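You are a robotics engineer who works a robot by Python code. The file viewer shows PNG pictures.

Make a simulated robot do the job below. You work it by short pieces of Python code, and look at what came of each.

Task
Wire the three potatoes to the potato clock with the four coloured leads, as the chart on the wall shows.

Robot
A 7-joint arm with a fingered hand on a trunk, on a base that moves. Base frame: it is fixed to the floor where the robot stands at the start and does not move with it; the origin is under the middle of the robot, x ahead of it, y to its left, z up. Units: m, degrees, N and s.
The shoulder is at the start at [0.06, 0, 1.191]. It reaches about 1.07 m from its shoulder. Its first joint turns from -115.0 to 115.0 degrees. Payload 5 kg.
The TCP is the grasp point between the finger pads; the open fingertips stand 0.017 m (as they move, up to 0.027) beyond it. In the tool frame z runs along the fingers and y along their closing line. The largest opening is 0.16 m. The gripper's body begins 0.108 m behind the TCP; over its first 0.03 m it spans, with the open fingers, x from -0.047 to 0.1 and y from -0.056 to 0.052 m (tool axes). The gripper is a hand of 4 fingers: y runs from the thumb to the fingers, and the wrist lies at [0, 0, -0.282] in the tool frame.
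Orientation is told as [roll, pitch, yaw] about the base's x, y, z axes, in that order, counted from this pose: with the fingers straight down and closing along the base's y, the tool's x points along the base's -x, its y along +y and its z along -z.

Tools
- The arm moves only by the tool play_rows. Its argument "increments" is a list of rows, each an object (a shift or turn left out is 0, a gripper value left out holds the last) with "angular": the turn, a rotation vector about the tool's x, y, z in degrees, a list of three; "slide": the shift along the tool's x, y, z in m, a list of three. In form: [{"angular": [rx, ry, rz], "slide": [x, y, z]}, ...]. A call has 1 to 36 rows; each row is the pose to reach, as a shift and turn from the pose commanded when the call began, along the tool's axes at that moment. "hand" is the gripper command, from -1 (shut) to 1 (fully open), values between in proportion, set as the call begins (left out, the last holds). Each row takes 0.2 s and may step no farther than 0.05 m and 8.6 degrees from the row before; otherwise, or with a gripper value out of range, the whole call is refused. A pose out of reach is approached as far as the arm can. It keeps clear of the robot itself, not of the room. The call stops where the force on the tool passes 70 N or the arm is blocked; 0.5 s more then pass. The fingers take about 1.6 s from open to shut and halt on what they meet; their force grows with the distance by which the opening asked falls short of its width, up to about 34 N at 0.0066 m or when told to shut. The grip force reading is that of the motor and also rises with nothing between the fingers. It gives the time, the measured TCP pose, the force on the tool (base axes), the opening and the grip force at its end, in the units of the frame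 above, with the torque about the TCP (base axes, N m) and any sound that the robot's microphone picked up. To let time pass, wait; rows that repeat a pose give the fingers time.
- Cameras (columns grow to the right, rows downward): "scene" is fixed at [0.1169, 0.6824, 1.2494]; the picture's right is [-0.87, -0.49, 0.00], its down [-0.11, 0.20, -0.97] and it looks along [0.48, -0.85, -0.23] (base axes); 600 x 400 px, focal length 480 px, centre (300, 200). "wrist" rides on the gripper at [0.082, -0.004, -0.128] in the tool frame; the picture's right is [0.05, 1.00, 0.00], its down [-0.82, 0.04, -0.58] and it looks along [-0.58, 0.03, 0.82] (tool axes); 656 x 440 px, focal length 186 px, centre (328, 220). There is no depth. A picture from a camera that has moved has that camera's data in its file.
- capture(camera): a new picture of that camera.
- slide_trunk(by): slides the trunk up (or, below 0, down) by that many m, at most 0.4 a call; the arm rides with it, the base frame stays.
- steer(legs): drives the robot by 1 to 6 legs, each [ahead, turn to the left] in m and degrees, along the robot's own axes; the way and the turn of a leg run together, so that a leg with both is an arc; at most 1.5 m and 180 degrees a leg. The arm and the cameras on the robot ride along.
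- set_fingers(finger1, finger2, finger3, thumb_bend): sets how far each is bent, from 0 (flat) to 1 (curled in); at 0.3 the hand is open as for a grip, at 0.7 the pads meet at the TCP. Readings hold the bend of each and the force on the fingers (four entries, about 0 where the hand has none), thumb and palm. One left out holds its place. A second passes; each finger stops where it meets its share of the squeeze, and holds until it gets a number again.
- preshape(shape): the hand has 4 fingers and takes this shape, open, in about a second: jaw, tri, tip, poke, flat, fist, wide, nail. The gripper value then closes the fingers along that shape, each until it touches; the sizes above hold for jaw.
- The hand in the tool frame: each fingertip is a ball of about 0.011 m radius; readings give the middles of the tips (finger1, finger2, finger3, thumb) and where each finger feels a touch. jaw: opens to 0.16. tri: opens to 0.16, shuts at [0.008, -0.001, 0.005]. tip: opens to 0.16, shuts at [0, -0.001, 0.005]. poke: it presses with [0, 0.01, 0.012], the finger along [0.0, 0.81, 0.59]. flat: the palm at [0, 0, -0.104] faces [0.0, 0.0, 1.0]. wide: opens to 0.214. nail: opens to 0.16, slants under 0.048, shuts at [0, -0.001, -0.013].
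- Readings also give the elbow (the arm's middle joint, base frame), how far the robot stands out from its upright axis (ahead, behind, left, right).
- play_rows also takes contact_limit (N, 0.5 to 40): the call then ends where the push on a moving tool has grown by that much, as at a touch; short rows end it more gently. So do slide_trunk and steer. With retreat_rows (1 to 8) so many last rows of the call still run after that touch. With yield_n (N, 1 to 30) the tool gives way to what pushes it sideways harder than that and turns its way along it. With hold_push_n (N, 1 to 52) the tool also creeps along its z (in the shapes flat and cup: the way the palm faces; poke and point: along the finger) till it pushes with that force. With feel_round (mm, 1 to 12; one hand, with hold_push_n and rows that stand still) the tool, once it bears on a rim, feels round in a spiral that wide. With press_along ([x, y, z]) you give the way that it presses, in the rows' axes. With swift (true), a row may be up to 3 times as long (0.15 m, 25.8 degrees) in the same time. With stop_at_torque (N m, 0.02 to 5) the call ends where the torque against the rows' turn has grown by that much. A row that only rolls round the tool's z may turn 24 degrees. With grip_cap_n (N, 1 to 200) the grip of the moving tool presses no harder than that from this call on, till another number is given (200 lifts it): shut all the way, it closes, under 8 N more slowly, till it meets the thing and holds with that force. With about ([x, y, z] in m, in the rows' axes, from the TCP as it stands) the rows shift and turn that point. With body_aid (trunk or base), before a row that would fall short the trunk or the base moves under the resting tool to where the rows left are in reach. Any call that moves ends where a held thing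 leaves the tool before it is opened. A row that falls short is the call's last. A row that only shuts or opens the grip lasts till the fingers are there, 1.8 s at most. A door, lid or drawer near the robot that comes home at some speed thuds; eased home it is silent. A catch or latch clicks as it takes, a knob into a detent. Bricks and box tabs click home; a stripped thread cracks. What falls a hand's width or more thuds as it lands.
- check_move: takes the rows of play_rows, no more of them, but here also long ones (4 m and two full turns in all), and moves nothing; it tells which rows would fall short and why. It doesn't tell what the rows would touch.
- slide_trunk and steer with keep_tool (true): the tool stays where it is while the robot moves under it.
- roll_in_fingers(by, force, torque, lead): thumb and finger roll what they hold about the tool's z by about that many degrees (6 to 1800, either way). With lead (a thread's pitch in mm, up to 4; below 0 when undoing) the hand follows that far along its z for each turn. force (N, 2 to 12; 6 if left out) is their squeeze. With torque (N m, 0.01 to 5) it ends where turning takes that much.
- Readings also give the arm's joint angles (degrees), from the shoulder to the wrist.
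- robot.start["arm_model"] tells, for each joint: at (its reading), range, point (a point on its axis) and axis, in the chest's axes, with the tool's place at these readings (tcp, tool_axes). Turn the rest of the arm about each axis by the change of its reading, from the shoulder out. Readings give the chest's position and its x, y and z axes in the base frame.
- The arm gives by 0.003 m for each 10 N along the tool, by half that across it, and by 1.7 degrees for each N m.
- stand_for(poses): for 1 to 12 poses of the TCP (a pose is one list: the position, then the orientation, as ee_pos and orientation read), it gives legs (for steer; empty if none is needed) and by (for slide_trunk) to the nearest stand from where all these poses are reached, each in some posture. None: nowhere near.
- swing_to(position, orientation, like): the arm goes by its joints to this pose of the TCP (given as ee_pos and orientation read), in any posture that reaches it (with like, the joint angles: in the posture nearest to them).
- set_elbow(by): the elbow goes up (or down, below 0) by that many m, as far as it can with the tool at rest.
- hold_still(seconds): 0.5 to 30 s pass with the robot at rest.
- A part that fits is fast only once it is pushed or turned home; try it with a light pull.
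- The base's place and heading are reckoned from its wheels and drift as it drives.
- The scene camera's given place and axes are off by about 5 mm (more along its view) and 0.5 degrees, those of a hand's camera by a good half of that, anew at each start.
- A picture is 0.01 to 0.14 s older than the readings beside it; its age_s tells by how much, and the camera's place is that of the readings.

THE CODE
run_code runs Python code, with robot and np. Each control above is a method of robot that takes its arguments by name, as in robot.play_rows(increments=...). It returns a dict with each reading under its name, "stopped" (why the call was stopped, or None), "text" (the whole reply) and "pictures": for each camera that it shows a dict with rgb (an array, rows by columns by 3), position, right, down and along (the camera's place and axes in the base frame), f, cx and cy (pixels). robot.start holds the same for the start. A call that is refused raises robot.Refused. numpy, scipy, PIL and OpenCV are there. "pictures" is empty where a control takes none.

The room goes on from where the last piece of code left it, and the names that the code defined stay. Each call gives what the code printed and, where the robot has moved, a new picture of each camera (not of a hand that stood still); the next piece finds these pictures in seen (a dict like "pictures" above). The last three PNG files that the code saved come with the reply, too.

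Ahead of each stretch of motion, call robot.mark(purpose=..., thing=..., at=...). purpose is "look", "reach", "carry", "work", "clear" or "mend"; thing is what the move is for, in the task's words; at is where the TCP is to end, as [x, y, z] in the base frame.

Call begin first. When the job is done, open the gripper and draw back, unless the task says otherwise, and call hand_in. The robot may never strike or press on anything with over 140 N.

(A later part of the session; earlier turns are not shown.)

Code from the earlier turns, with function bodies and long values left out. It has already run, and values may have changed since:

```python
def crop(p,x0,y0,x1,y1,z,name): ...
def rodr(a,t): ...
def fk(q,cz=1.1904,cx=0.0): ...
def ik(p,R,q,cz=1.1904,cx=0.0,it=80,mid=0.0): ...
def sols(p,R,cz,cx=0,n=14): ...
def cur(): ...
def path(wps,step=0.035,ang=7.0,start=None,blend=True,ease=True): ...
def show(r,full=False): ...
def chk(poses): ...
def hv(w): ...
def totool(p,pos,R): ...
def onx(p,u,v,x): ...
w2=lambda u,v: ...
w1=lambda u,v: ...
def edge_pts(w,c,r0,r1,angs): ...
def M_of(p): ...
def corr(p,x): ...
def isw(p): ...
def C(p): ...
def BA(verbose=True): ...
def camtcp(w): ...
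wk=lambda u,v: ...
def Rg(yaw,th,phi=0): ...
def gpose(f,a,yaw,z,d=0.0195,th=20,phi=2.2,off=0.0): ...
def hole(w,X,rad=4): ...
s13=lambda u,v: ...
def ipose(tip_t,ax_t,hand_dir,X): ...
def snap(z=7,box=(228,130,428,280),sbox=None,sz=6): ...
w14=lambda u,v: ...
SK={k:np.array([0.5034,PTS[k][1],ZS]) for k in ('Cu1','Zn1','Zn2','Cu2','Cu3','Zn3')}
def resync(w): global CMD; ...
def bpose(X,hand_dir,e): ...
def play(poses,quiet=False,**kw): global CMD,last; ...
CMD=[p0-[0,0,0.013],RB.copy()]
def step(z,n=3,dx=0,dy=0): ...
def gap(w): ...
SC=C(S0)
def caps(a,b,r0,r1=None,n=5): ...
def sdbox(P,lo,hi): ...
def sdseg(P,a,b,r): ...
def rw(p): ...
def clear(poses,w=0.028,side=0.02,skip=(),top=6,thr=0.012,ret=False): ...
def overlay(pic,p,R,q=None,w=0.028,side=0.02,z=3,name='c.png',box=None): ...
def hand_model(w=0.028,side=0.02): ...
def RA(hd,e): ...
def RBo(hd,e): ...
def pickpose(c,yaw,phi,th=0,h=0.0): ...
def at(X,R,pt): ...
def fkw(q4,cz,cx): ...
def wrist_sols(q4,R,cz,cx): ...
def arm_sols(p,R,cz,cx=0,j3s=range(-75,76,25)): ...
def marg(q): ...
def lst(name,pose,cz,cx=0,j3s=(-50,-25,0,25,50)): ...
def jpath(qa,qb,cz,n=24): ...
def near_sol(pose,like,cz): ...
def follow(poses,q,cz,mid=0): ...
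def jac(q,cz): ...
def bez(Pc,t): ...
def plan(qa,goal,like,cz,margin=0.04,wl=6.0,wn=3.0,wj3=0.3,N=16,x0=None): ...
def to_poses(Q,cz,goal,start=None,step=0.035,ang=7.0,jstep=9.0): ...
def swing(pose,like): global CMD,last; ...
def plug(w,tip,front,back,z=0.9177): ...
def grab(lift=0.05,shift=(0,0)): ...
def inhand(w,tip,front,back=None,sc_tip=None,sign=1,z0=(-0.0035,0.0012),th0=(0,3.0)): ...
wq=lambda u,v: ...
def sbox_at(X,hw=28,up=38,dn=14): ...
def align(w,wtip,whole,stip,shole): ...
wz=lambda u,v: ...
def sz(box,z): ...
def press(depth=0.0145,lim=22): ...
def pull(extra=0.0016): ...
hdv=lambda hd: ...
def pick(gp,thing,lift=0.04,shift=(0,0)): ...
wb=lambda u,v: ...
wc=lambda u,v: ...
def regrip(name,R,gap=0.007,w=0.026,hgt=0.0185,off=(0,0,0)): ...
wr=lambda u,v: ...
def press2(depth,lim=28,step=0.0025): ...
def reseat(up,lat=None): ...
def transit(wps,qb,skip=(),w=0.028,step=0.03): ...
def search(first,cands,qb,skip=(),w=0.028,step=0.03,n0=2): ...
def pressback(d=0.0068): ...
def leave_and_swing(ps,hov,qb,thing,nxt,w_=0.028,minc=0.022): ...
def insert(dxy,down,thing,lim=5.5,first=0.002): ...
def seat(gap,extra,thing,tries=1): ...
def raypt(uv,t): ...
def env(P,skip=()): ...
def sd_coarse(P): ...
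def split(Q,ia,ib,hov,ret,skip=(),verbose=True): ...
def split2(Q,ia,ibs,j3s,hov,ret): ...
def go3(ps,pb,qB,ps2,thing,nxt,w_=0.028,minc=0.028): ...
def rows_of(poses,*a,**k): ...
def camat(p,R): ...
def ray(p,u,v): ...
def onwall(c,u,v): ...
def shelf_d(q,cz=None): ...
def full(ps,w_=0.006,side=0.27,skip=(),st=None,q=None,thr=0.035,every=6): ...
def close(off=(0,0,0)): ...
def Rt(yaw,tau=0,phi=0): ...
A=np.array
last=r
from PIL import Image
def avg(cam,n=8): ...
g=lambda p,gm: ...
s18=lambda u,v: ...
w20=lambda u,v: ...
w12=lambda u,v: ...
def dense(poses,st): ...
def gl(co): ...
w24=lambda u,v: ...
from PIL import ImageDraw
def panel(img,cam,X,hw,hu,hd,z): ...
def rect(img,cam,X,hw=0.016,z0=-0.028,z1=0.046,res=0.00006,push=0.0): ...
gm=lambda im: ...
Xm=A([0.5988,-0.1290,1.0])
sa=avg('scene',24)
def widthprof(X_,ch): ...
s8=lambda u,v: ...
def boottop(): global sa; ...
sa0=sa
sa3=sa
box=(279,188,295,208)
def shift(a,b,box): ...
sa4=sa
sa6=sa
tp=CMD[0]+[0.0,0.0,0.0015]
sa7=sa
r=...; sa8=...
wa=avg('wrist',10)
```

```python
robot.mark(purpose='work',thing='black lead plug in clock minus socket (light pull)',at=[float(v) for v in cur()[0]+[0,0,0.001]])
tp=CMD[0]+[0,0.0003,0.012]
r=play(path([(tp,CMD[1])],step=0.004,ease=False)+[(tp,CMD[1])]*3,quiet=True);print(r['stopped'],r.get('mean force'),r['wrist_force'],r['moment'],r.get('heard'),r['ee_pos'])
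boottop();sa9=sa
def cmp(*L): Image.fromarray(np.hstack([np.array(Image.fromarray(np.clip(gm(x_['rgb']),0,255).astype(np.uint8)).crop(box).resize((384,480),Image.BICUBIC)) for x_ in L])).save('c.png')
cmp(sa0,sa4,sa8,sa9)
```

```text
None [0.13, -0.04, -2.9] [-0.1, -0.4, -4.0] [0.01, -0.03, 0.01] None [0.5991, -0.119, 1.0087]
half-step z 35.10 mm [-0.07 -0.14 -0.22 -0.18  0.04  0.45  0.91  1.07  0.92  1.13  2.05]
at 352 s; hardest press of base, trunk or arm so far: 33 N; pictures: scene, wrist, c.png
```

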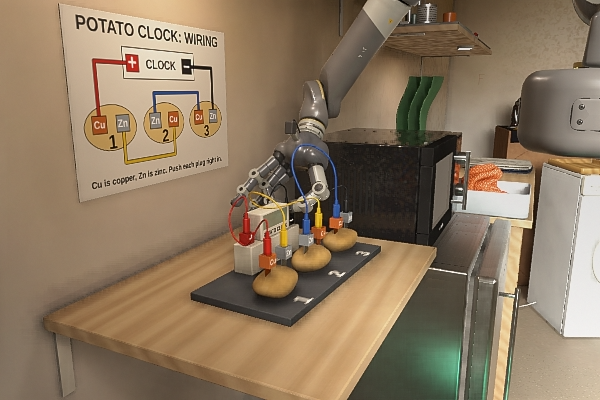

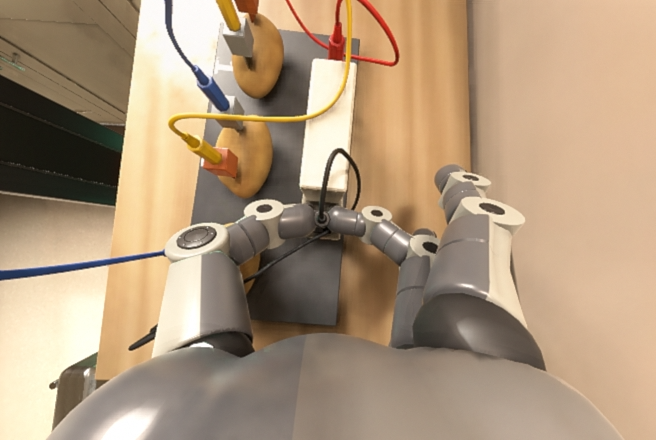

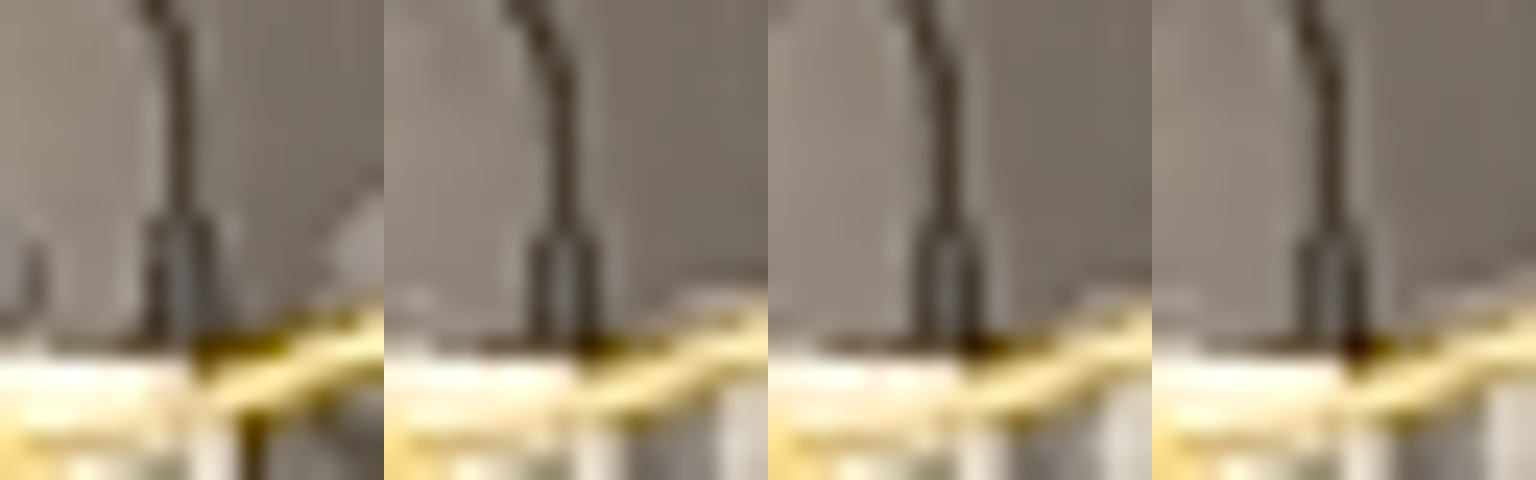

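```python
tp=CMD[0]+[0.0,0.0,0.0013]
r=play([(tp,CMD[1])]*3,quiet=True);print(r['stopped'],r.get('mean force'),r['wrist_force'],r['moment'],r.get('heard'),r['ee_pos'])
boottop();sa10=sa;cmp(sa0,sa4,sa9,sa10)
```

```text
None [0.34, -1.81, -6.59] [0.0, -1.0, -5.8] [0.05, -0.02, 0.02] None [0.599, -0.1186, 1.009]
half-step z 36.70 mm [-0.44 -0.79 -0.9  -0.1   1.34  1.95  1.36  0.79  0.93  1.41  2.31]
at 353 s; hardest press of base, trunk or arm so far: 33 N; pictures: scene, wrist, c.png
```

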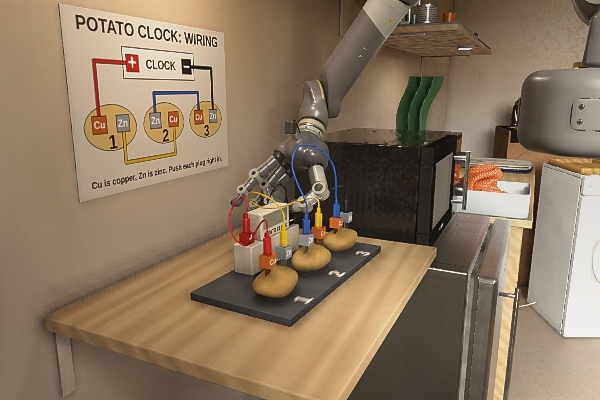

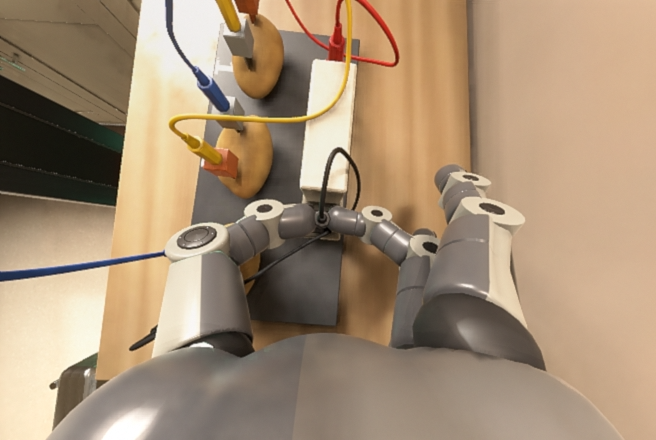

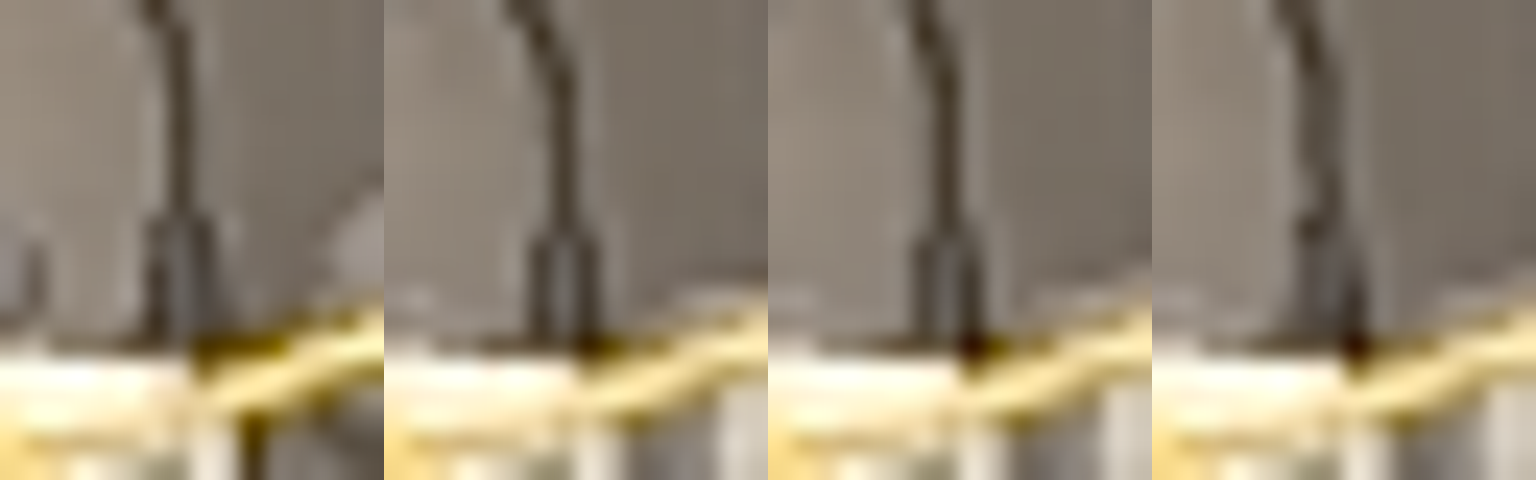

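```python
robot.mark(purpose='work',thing='black lead plug in clock minus socket (press home)',at=[float(v) for v in cur()[0]-[0,0,0.002]])
tp=CMD[0]+[0.0,0.0,-0.0035]
r=play([(tp,CMD[1])]*2,quiet=True);print(r['stopped'],r.get('mean force'),r['wrist_force'],r['moment'],r.get('heard'),r['ee_pos'])
boottop();sa11=sa;cmp(sa0,sa4,sa10,sa11)
```

```text
None None [-1.7, -0.7, 0.9] [-0.02, -0.05, 0.0] None [0.5991, -0.1185, 1.0088]
half-step z 36.50 mm [-0.22 -0.44 -0.57 -0.12  0.76  1.16  0.87  0.71  1.09  1.6   2.18]
at 354 s; hardest press of base, trunk or arm so far: 33 N; pictures: scene, wrist, c.png
```

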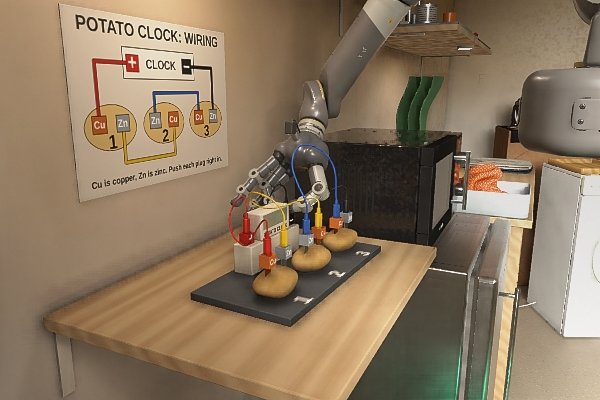

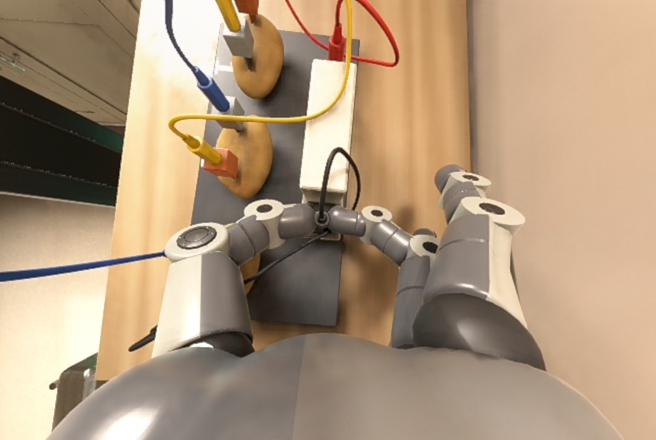

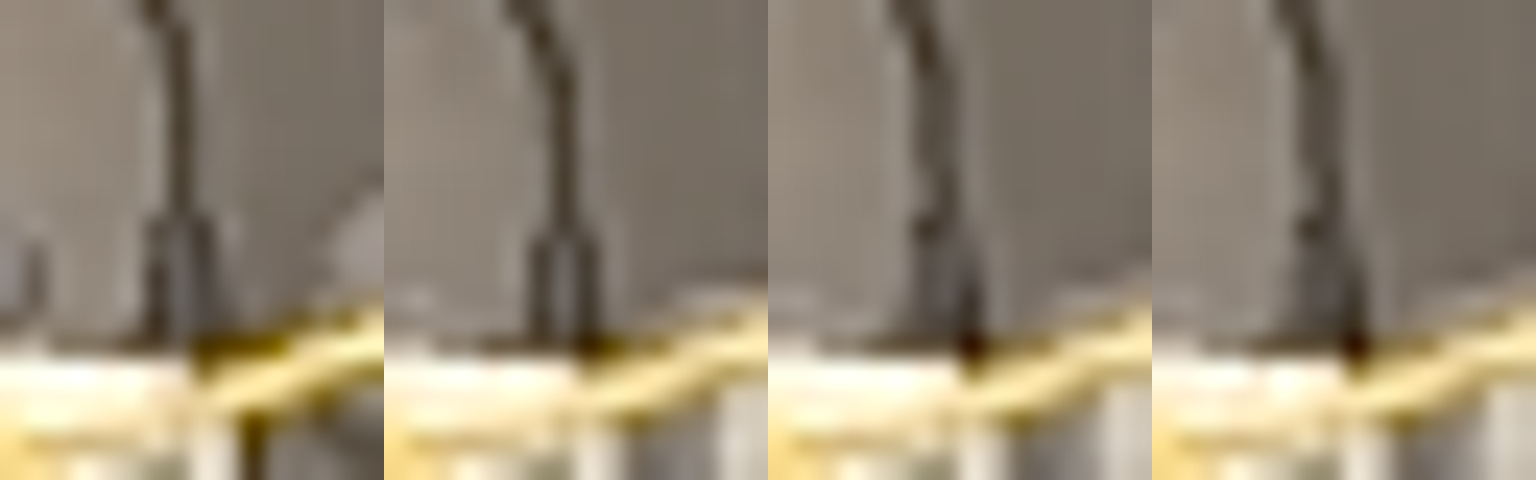

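```python
r=press2(0.0082,step=0.003);print(r['moment'],r['finger forces'])
boottop();sa12=sa;cmp(sa0,sa4,sa11,sa12)
crop(sa12,220,170,370,300,9,'b.png')
```

```text
press None [-3.0, -0.3, 21.0] None [0.601, -0.1189, 1.0075] 0.0073 [None, [-0.0017, 0.005, -0.0096], None, [-0.0028, -0.0083, -0.0112]]
[-0.13, 0.0, -0.01] [0.0, 34.9, 0.1, 0.1, 38.5, 0.0]
half-step z 35.90 mm [-0.13 -0.38 -0.56 -0.32  0.31  0.8   0.9   0.93  1.05  1.1   0.99]
at 355 s; hardest press of base, trunk or arm so far: 33 N; pictures: scene, wrist, c.png, b.png
```

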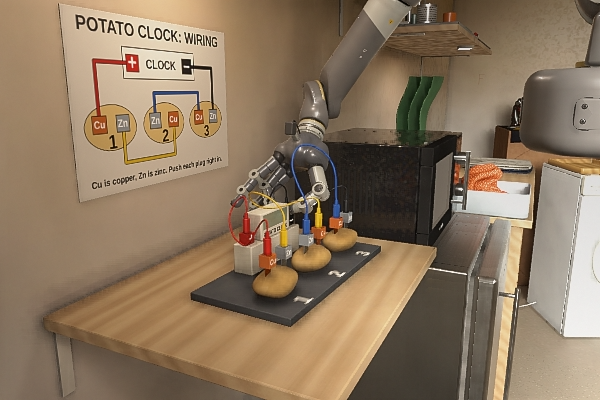

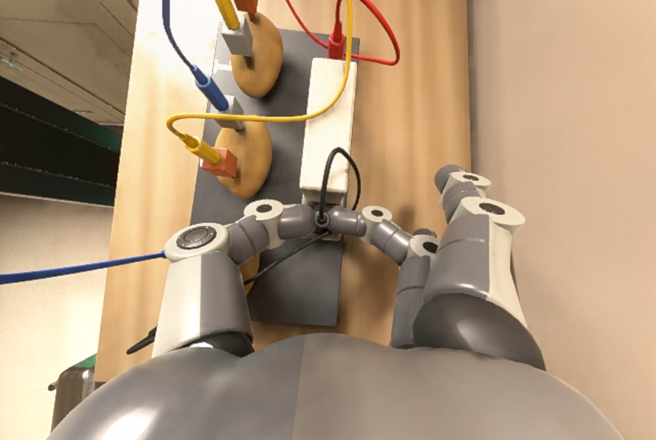

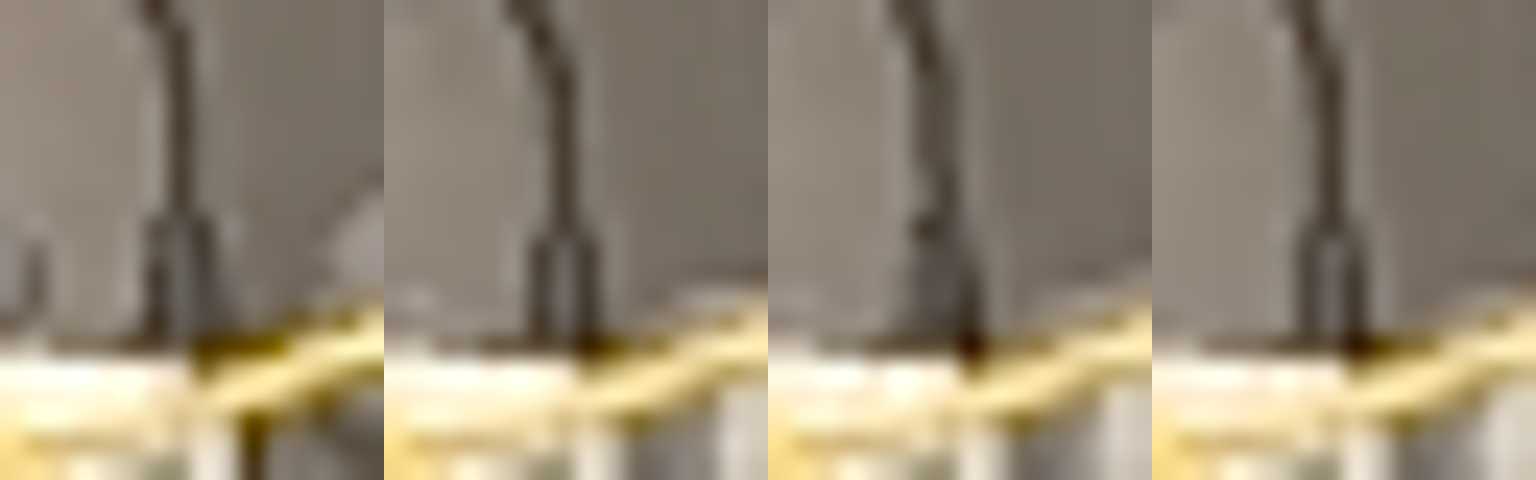

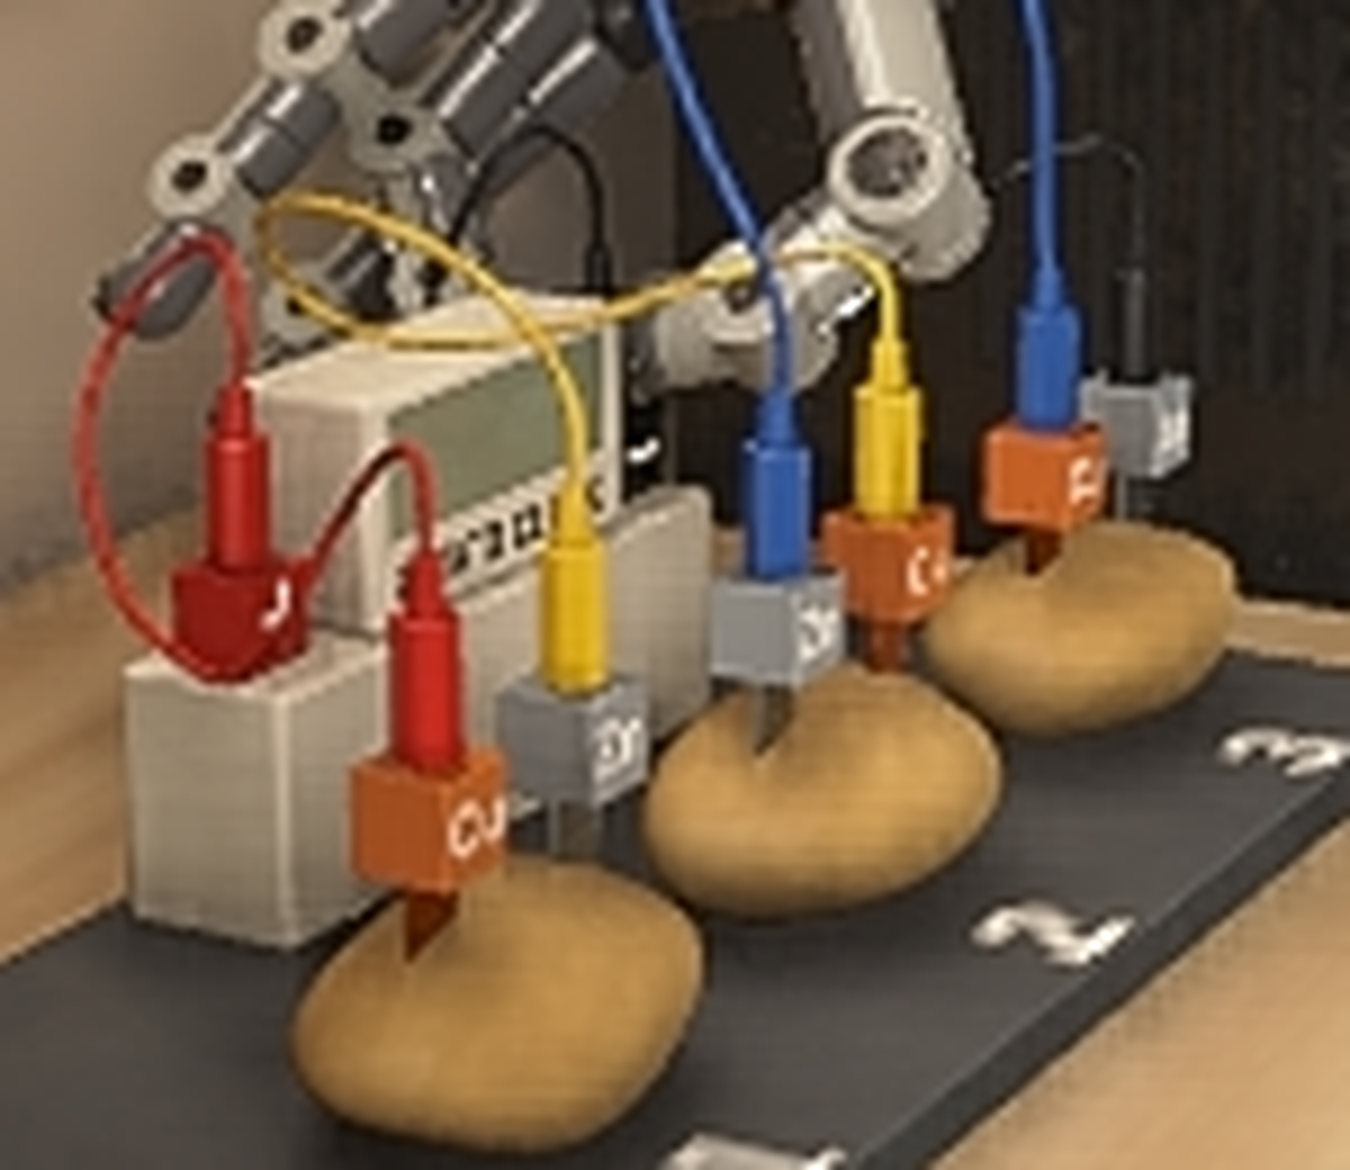

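```python
R_=CMD[1].copy();p0=CMD[0]+[0,0,0.0083];back=-R_[:,2]
end=(A([0.615,-0.225,1.115]),RBo(268,44))
ps=[(CMD[0]+[0,0,0.005],R_),(p0,R_),(p0,R_)]+path([(p0+0.04*back,R_),end],step=0.025,start=(p0,R_))
full([(p+[0,0,0.001],R) for p,R in ps[2:]],0.032,st=ps[1],thr=0.03);clear(end,w=0.032,side=0.27,thr=0.07)
o=clear(dense(ps[3:],ps[2]),w=0.032,side=0.27,ret=True);print(o[0])
if o[0][1][0]>0.003:
    robot.mark(purpose='clear',thing='black lead plug in clock minus socket',at=[float(v) for v in end[0]])
    r=play(ps,hand=hv(0.032))
    boottop();sa13=sa;cmp(sa0,sa4,sa12,sa13)
    wa=avg('wrist',8);crop(wa,200,30,400,220,7,'a.png');crop(sa13,220,135,370,300,8,'b.png')
```

```text
thumb/blk 6mm@1  thumb/pCu3 7mm@0  thumb/blue 7mm@0  thumbtip/pminus 8mm@0  f2tip/clock 10mm@0  f2tip/pminus 11mm@0  thumbtip/clock 11mm@0
9 rows; ok True shelf mm [145, 143, 141, 140, 139, 139, 139, 138, 138, 138, 137, 136, 136] min 136
   [44,64,23,81,-5,72,-62] [45,63,22,80,-7,75,-63] [46,63,22,78,-8,79,-64] [47,63,23,75,-8,83,-66] [48,63,23,72,-9,87,-67] [49,63,23,69,-10,91,-68] [50,64,23,66,-12,96,-69] [50,64,23,66,-12,96,-69]
palm/mw 70mm@0
(('thumb', 'blk'), (np.float64(0.005197506840711026), 0))
stopped: None
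clock 357.2; ee_pos [0.6141, -0.2251, 1.1157]; orientation [0.1, 45.9, -92.3]; wrist_force [-0.6, -0.5, 0.2]; moment [0.0, 0.0, -0.04]; gripper_width 0.0331; grasp_force 0.1; bend [0.01, 0.67, 0.02, 0.52]; finger forces [0.0, 0.0, 0.0, 0.0, 0.0, 0.0]; fingertips [[0.0305, 0.1252, -0.0149], [0.0005, 0.0266, -0.0126], [-0.0297, 0.1238, -0.0132], [-0.0004, -0.0288, -0.0135]]; joint angles [50.1, 63.5, 22.5, 66.4, -11.2, 95.3, -68.8]
   joints allow a turn about the tool's z of [310.0, -120.0]
   hardest press of base, trunk or arm so far 33 N
   stops so far 1
half-step z 35.90 mm [-0.02 -0.13 -0.19 -0.02  0.36  0.67  0.81  0.92  1.07  1.17  1.18]
at 357 s; hardest press of base, trunk or arm so far: 33 N; pictures: scene, wrist, c.png, a.png, b.png
```

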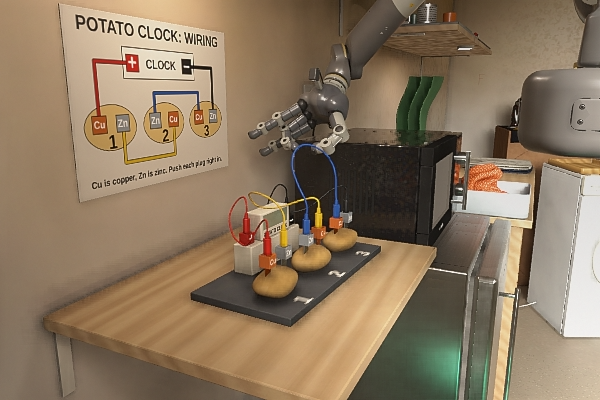

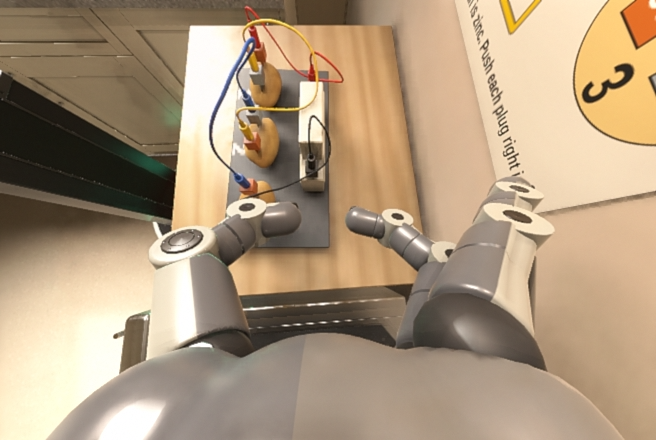

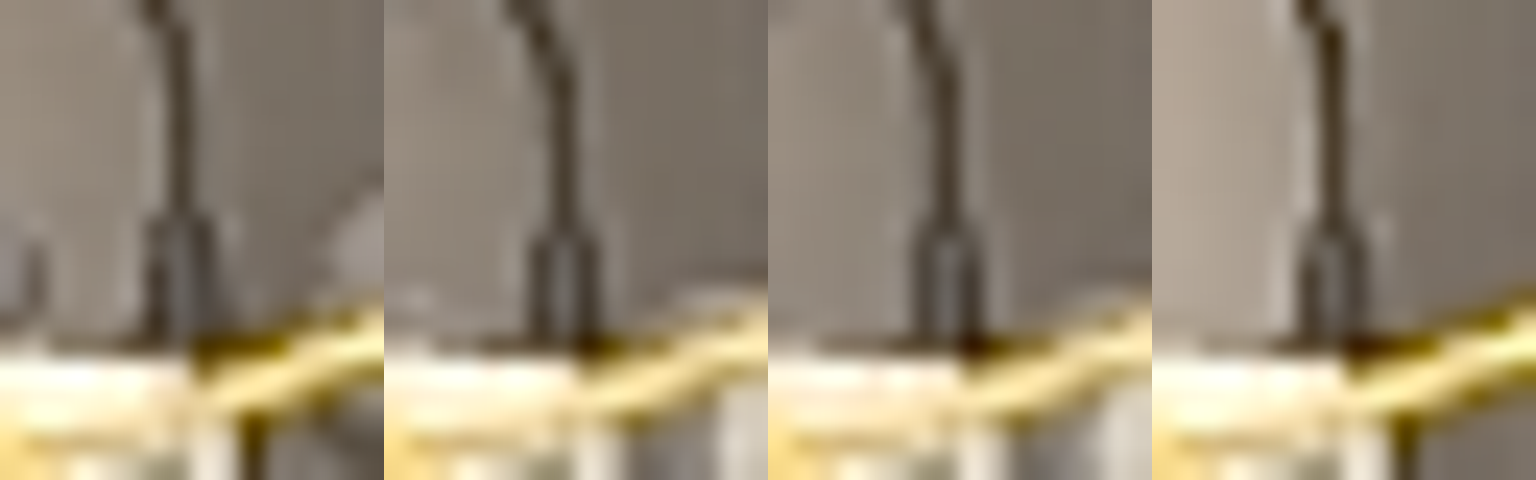

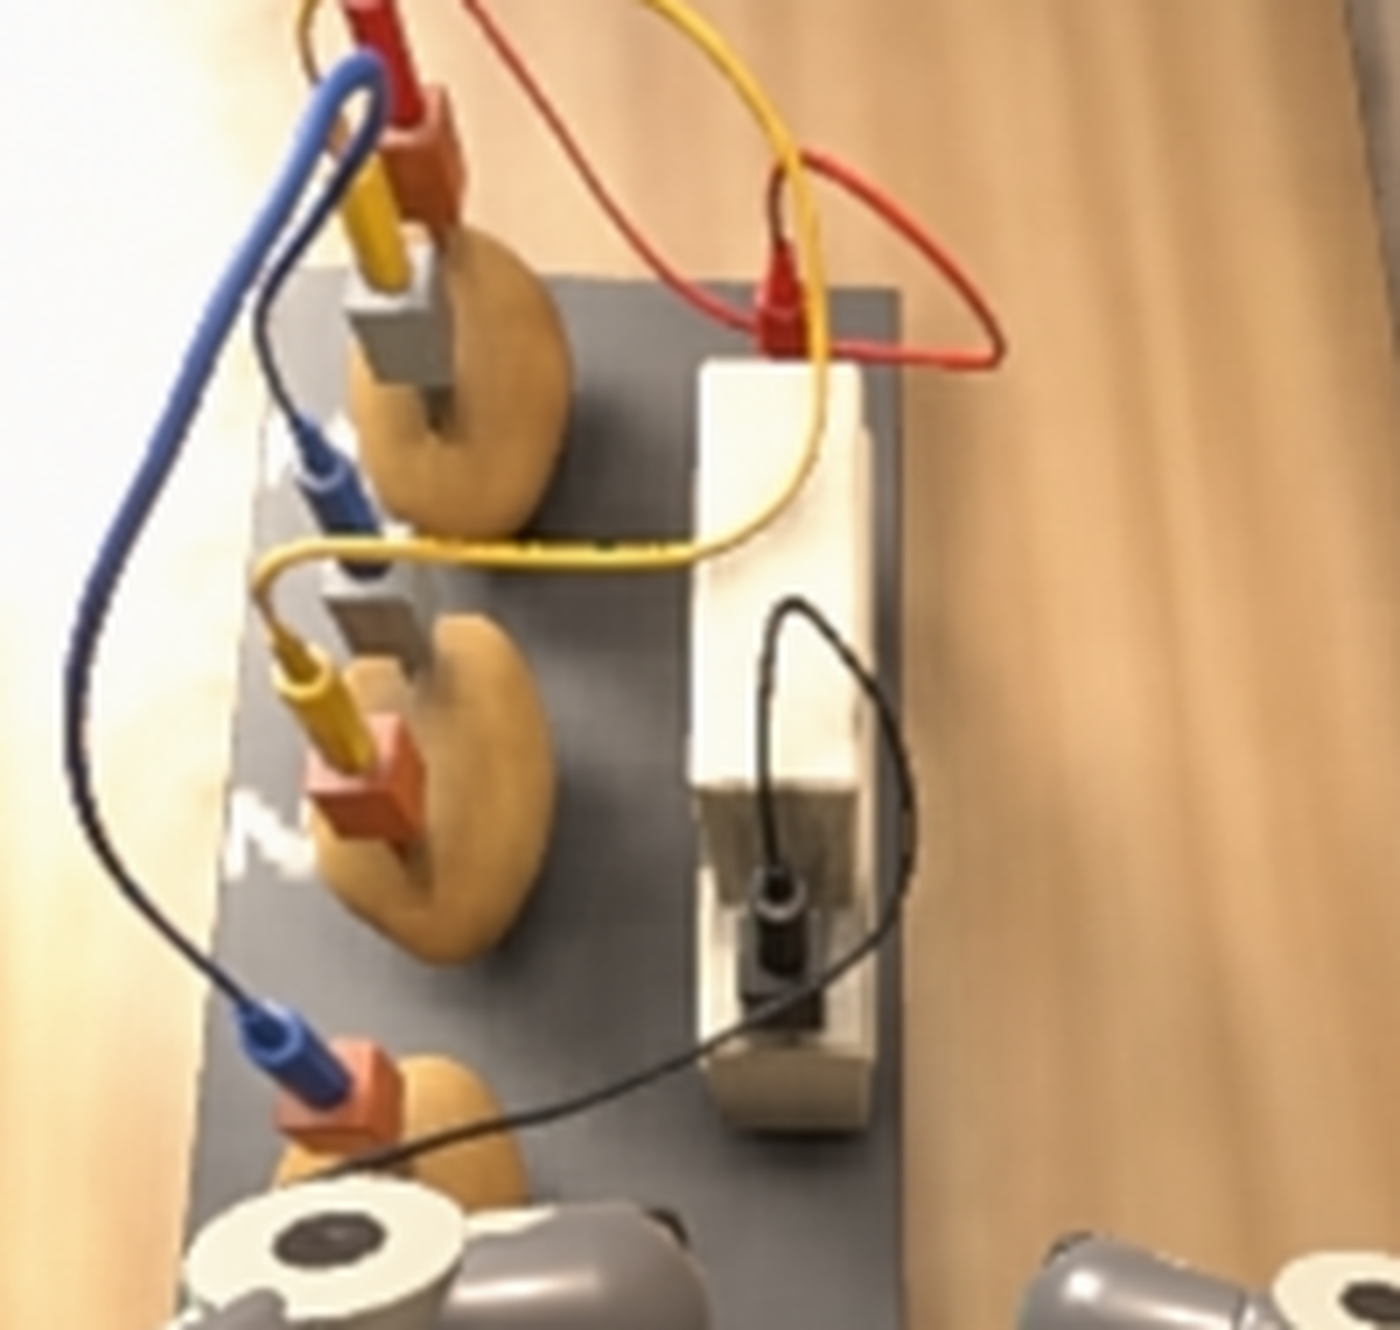

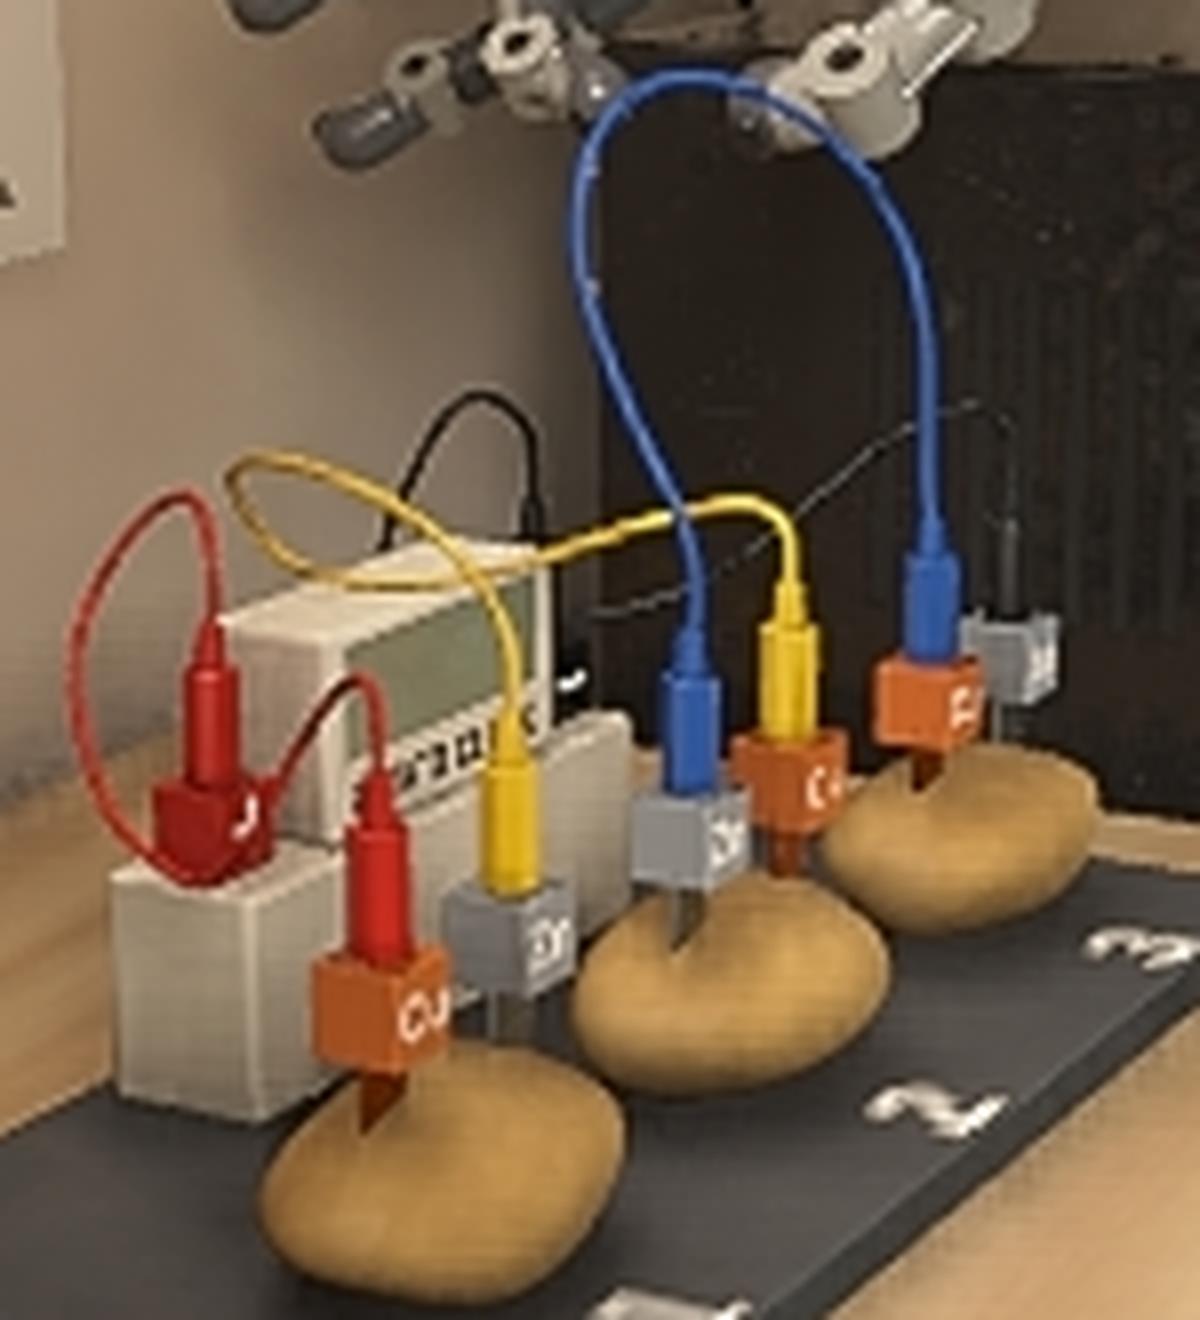

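```python
L_=[SK['plus'],Xm,SK['Cu1'],SK['Zn1'],SK['Zn2'],SK['Cu2'],SK['Cu3'],A([0.5030,-0.2078,1.0])]
T_=[rect(gm(sa13['rgb']),SC,X_,hw=0.012,push=0.0,res=0.00012,z0=-0.028,z1=0.046)[0] for X_ in L_]
im=Image.fromarray(np.clip(np.hstack(T_),0,255).astype(np.uint8));d=ImageDraw.Draw(im)
for z_ in (0.036,0.025,0.0): y_=(0.046-z_)/0.00012;d.line([(0,y_),(im.width,y_)],fill=(0,255,0))
im.save('a.png')
s0=robot.start['pictures']['scene']
Image.fromarray(np.vstack([s0['rgb'],np.clip(sa13['rgb'],0,255).astype(np.uint8)])).resize((1080,1440),Image.LANCZOS).save('b.png')
for nm_,bx in dict(board=(190,285,300,330),potato1=(252,272,298,300),potato3=(322,234,358,254),shelf_things=(410,2,490,55),chart=(70,10,220,190)).items(): print(nm_,shift(s0,sa13,bx))
```

```text
board [-0.03  0.02]
potato1 [-0.06  0.05]
potato3 [-0.02 -0.02]
shelf_things [ 0.22 -0.07]
chart [0. 0.]
at 357 s; hardest press of base, trunk or arm so far: 33 N; pictures: a.png, b.png
```

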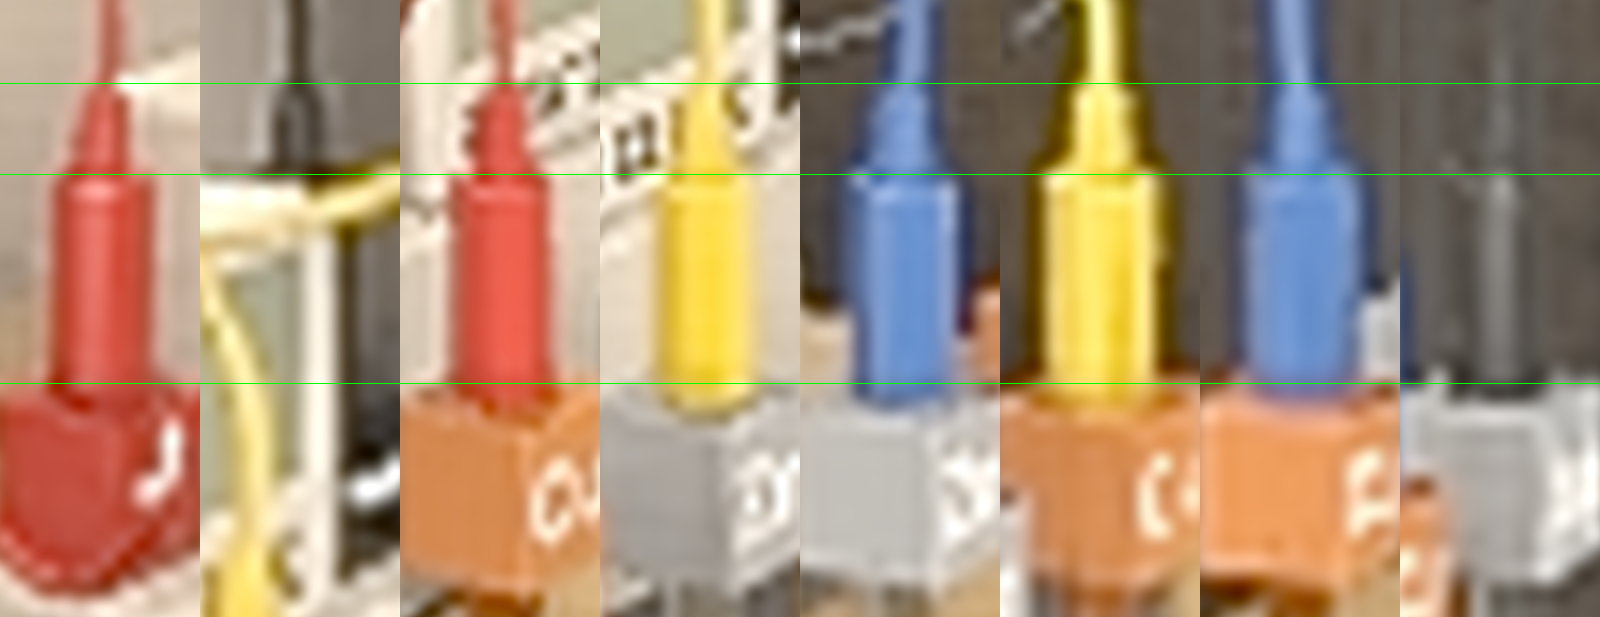

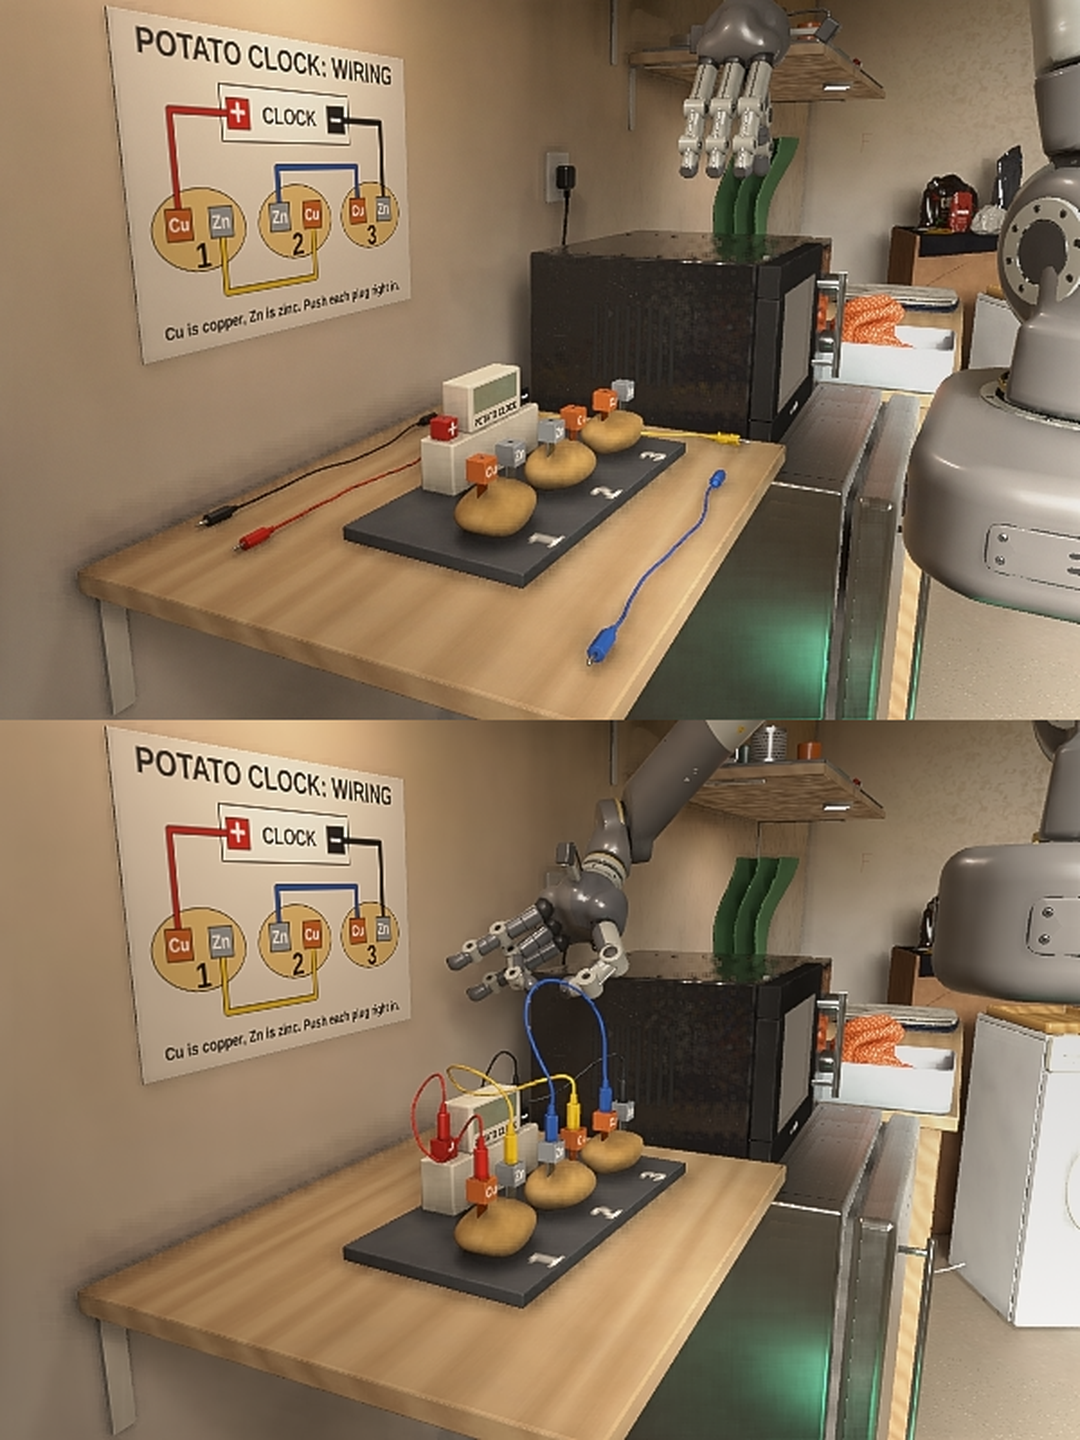

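Request:
hand_in()

```text
Handed in.
```

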